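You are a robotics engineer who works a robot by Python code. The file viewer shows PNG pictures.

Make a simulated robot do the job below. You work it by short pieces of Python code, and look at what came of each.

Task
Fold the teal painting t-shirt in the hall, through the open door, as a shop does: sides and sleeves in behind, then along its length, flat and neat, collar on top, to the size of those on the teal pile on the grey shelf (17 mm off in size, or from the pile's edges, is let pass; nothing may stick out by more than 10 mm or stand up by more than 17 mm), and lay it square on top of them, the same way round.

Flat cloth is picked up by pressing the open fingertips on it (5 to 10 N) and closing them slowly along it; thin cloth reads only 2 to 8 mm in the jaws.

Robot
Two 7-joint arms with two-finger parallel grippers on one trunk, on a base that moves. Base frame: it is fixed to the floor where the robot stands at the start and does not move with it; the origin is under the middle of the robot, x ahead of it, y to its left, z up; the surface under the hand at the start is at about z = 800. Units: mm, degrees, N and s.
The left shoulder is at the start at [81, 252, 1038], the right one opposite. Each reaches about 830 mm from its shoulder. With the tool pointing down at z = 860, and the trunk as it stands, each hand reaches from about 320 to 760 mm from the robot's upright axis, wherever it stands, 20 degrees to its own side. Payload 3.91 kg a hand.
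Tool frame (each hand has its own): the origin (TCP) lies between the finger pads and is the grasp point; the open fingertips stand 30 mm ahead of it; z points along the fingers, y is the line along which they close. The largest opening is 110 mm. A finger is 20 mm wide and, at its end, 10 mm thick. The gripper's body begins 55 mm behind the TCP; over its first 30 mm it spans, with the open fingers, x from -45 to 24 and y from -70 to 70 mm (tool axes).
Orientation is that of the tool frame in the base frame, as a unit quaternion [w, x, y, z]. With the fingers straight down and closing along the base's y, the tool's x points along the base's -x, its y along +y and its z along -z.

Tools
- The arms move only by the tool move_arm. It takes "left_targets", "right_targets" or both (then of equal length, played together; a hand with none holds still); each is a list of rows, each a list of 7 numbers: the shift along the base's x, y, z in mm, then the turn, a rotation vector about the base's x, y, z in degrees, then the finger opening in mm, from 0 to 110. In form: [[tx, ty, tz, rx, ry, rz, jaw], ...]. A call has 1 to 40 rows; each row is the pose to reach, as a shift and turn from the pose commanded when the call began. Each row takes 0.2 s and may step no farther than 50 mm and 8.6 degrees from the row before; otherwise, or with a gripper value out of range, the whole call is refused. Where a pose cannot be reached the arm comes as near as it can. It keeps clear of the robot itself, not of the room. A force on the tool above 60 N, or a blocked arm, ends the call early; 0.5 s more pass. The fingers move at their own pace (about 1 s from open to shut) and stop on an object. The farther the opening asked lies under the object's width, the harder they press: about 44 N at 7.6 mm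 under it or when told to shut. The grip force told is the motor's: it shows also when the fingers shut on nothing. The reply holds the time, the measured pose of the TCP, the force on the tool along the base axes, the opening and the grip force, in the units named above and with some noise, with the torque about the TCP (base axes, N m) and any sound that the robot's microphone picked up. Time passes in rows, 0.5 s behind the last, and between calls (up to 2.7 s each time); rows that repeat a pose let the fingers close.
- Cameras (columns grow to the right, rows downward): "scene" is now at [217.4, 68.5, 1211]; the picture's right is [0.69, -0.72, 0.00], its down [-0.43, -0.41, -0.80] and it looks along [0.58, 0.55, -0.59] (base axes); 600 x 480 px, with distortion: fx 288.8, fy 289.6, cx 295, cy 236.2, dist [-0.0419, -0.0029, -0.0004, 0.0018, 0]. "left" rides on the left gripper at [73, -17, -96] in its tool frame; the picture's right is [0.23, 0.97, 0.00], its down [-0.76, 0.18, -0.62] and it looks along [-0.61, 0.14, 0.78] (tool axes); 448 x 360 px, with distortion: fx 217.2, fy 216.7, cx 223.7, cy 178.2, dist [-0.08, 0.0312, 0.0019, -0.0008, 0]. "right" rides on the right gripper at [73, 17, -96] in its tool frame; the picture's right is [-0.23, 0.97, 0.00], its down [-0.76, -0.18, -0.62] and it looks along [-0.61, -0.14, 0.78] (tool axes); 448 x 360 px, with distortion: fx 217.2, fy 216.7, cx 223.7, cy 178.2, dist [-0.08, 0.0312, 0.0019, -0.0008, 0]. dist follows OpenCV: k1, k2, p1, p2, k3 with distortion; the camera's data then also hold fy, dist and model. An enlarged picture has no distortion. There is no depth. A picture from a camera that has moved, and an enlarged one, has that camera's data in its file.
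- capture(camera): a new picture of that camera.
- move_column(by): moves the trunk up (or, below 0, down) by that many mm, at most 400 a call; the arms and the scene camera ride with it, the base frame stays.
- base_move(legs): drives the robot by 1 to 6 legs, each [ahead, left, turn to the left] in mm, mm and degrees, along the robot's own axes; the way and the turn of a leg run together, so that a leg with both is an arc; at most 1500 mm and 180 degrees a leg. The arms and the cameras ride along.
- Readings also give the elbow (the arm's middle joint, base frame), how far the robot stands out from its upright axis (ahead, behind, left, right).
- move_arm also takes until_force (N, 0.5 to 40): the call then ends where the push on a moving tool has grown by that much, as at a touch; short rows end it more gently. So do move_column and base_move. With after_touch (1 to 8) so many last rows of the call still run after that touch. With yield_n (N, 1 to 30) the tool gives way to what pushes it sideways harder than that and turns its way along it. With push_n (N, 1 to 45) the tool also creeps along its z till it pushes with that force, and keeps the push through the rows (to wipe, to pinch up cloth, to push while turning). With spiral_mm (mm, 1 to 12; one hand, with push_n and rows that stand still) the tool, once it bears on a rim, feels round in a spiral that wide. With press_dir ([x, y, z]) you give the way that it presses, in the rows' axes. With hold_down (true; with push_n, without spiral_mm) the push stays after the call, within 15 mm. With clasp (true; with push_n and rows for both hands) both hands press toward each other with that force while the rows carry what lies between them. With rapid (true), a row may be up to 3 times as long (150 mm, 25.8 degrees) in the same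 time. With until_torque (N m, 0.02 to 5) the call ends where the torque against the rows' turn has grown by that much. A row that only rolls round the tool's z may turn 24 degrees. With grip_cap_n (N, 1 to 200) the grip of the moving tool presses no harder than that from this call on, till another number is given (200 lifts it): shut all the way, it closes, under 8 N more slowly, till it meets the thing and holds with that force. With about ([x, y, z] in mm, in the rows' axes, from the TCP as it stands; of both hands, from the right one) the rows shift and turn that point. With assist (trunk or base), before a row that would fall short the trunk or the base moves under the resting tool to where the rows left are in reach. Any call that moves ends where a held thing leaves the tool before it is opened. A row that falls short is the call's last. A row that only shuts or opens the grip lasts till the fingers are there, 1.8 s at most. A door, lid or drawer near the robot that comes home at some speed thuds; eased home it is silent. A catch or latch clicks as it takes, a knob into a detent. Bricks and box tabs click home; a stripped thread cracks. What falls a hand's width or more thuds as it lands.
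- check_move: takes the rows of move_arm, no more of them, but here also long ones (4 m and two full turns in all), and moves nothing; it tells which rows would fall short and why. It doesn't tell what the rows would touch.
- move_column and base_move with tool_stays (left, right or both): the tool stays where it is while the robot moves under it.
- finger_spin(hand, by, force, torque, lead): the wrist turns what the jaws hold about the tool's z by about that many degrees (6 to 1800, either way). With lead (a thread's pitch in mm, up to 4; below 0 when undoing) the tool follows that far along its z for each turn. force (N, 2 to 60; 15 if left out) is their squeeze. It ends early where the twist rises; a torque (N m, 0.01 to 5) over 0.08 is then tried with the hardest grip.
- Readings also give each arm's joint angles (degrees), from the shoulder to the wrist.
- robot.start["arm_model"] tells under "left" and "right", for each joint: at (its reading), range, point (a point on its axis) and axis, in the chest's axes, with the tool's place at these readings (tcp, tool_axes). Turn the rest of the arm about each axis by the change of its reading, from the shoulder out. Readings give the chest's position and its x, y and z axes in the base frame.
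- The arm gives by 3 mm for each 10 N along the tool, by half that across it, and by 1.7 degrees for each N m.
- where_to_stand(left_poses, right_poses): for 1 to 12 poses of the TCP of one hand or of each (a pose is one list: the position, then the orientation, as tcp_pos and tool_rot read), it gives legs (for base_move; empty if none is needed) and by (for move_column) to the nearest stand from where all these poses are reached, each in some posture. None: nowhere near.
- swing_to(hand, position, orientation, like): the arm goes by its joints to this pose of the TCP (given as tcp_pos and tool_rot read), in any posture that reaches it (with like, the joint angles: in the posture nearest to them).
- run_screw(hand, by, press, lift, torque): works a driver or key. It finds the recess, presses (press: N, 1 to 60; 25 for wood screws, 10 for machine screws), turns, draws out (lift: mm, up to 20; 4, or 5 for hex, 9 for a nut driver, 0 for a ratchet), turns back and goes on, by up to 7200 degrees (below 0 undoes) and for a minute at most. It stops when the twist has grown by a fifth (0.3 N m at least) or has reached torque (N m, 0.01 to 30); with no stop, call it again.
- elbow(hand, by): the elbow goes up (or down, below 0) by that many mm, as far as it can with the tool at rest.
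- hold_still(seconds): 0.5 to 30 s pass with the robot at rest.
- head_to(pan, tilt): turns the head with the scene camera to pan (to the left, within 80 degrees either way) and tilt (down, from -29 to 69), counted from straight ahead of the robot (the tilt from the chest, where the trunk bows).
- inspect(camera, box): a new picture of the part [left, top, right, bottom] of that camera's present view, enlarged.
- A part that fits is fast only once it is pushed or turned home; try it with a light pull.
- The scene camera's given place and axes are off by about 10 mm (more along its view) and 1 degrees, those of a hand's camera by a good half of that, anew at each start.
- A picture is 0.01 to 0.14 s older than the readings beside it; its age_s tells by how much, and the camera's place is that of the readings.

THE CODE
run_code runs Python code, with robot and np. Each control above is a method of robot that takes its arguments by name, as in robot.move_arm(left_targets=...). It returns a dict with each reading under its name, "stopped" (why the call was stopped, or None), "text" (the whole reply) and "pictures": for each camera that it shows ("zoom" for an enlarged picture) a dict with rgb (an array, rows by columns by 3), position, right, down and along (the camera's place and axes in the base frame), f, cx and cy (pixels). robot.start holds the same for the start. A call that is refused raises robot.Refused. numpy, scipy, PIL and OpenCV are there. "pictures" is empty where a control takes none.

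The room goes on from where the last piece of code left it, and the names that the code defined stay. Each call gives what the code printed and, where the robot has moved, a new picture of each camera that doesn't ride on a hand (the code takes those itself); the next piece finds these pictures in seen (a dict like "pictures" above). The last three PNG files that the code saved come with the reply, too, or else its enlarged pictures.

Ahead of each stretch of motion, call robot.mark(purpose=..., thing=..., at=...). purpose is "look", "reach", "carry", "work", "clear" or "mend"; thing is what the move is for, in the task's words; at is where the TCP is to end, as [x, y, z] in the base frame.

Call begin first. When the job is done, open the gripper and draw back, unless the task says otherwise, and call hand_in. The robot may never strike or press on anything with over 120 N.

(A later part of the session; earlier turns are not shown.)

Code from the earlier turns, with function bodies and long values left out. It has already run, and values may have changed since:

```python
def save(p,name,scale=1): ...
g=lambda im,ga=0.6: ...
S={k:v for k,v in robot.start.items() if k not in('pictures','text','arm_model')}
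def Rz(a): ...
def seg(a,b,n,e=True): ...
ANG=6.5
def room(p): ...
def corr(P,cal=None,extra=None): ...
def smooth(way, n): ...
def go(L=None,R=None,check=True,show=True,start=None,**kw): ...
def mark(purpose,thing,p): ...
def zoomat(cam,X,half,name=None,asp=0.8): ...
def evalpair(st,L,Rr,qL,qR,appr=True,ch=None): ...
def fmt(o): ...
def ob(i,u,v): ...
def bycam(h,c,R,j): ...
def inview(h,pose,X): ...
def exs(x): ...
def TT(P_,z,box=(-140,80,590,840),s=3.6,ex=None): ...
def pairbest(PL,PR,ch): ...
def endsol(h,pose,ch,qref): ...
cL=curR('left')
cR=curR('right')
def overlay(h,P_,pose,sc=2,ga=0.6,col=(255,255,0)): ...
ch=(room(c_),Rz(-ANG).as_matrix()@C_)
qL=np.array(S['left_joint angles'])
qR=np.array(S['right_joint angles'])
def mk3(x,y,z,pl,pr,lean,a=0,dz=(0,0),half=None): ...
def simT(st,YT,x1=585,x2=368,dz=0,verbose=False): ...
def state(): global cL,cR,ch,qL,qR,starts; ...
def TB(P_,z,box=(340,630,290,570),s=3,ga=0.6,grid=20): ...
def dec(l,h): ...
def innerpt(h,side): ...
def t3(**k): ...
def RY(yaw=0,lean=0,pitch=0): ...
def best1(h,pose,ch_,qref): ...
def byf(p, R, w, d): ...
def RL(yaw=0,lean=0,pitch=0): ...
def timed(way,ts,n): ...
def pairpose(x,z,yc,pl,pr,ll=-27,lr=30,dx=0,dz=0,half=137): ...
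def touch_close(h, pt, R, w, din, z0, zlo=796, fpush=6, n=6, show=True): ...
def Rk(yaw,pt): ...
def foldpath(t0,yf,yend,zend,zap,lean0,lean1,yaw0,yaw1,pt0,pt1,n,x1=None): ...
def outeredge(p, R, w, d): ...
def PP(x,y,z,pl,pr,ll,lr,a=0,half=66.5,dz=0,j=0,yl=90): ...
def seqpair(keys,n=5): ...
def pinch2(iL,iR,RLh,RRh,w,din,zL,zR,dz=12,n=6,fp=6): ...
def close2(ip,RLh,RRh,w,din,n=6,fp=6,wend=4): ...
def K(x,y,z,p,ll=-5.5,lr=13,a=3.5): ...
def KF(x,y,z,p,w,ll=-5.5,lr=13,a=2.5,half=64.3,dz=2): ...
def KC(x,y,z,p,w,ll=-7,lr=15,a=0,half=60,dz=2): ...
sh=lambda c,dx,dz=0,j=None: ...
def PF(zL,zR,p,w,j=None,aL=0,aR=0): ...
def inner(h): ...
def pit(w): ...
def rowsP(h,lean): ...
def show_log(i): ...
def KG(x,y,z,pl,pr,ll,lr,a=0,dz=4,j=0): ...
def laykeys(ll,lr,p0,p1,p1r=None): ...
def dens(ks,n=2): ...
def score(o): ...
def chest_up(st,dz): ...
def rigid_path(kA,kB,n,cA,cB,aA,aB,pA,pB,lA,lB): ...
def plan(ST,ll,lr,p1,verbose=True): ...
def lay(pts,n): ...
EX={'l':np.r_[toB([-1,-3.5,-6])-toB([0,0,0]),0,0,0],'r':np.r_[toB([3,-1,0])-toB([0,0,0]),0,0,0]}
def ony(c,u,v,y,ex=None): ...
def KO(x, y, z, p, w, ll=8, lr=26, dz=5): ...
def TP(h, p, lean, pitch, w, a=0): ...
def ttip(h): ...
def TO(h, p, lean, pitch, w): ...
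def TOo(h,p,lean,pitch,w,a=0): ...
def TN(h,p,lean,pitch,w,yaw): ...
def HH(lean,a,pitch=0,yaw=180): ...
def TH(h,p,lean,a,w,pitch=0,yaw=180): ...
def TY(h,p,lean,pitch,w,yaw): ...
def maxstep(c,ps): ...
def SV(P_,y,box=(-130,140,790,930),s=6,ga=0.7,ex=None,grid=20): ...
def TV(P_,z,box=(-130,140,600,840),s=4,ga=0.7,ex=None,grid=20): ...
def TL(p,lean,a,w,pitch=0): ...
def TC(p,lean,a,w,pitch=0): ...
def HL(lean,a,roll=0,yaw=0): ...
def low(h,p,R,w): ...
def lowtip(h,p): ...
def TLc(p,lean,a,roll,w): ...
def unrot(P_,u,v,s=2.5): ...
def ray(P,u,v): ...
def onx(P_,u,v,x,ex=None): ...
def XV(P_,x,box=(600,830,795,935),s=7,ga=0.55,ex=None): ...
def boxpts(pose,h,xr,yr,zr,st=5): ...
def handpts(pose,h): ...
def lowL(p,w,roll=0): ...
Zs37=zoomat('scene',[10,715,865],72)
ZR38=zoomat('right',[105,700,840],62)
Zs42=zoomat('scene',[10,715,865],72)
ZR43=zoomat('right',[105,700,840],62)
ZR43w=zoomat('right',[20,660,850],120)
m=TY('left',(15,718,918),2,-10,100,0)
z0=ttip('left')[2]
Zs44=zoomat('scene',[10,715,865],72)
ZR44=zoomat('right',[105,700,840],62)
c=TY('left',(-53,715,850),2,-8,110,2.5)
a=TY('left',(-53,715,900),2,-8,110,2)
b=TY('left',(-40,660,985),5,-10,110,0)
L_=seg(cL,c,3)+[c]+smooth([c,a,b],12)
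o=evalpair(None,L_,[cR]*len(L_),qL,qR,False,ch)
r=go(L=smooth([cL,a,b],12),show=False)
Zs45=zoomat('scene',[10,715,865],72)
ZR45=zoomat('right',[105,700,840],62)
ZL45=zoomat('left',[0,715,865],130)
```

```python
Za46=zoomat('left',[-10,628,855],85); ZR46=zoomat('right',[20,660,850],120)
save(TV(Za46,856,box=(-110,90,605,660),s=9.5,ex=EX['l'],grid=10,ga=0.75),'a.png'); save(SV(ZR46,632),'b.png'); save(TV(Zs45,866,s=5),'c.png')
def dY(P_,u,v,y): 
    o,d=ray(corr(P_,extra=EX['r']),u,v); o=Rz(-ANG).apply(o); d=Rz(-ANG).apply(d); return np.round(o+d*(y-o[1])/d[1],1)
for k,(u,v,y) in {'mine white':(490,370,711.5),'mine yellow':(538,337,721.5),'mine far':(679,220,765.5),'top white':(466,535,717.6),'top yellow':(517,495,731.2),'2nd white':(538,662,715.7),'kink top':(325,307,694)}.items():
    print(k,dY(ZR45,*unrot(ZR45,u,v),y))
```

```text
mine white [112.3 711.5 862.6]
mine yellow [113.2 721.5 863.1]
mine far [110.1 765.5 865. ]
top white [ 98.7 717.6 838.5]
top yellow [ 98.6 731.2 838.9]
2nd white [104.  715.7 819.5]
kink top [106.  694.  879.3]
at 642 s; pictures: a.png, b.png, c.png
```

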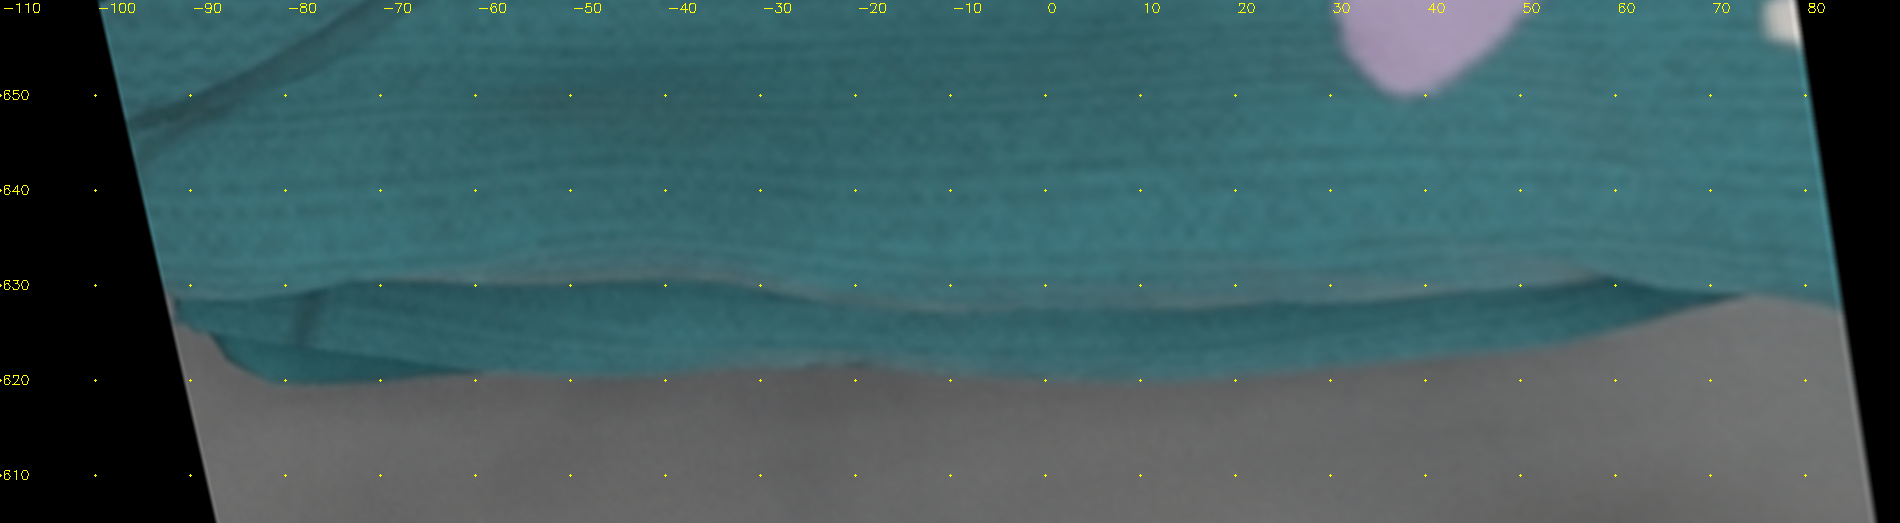

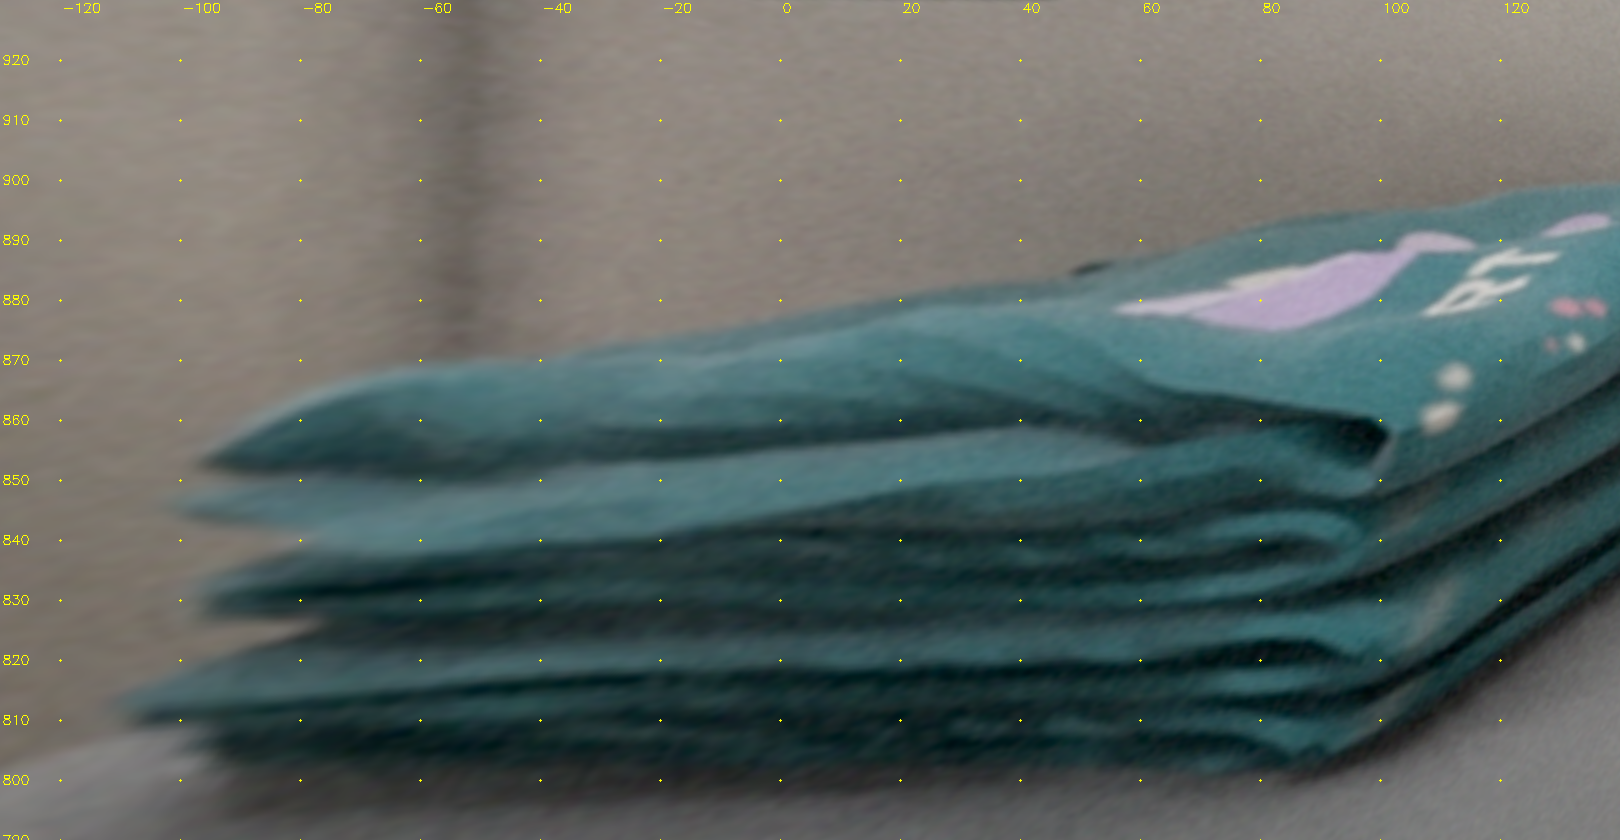

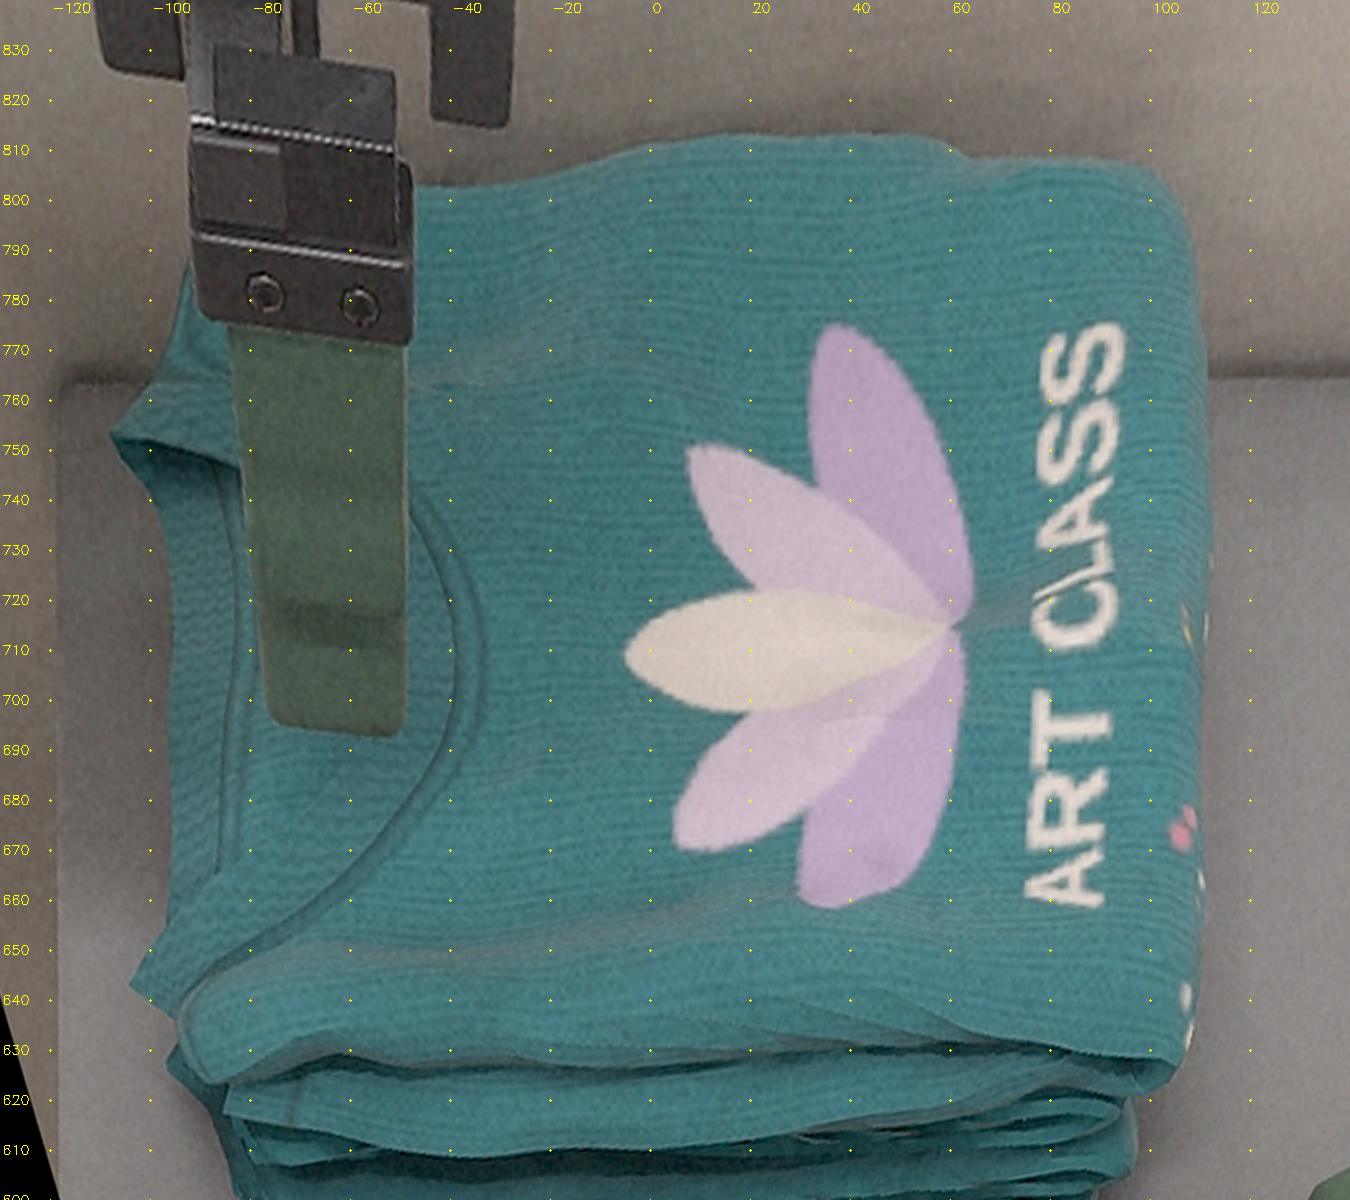

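Request:
hand_in()

```text
Handed in.
```

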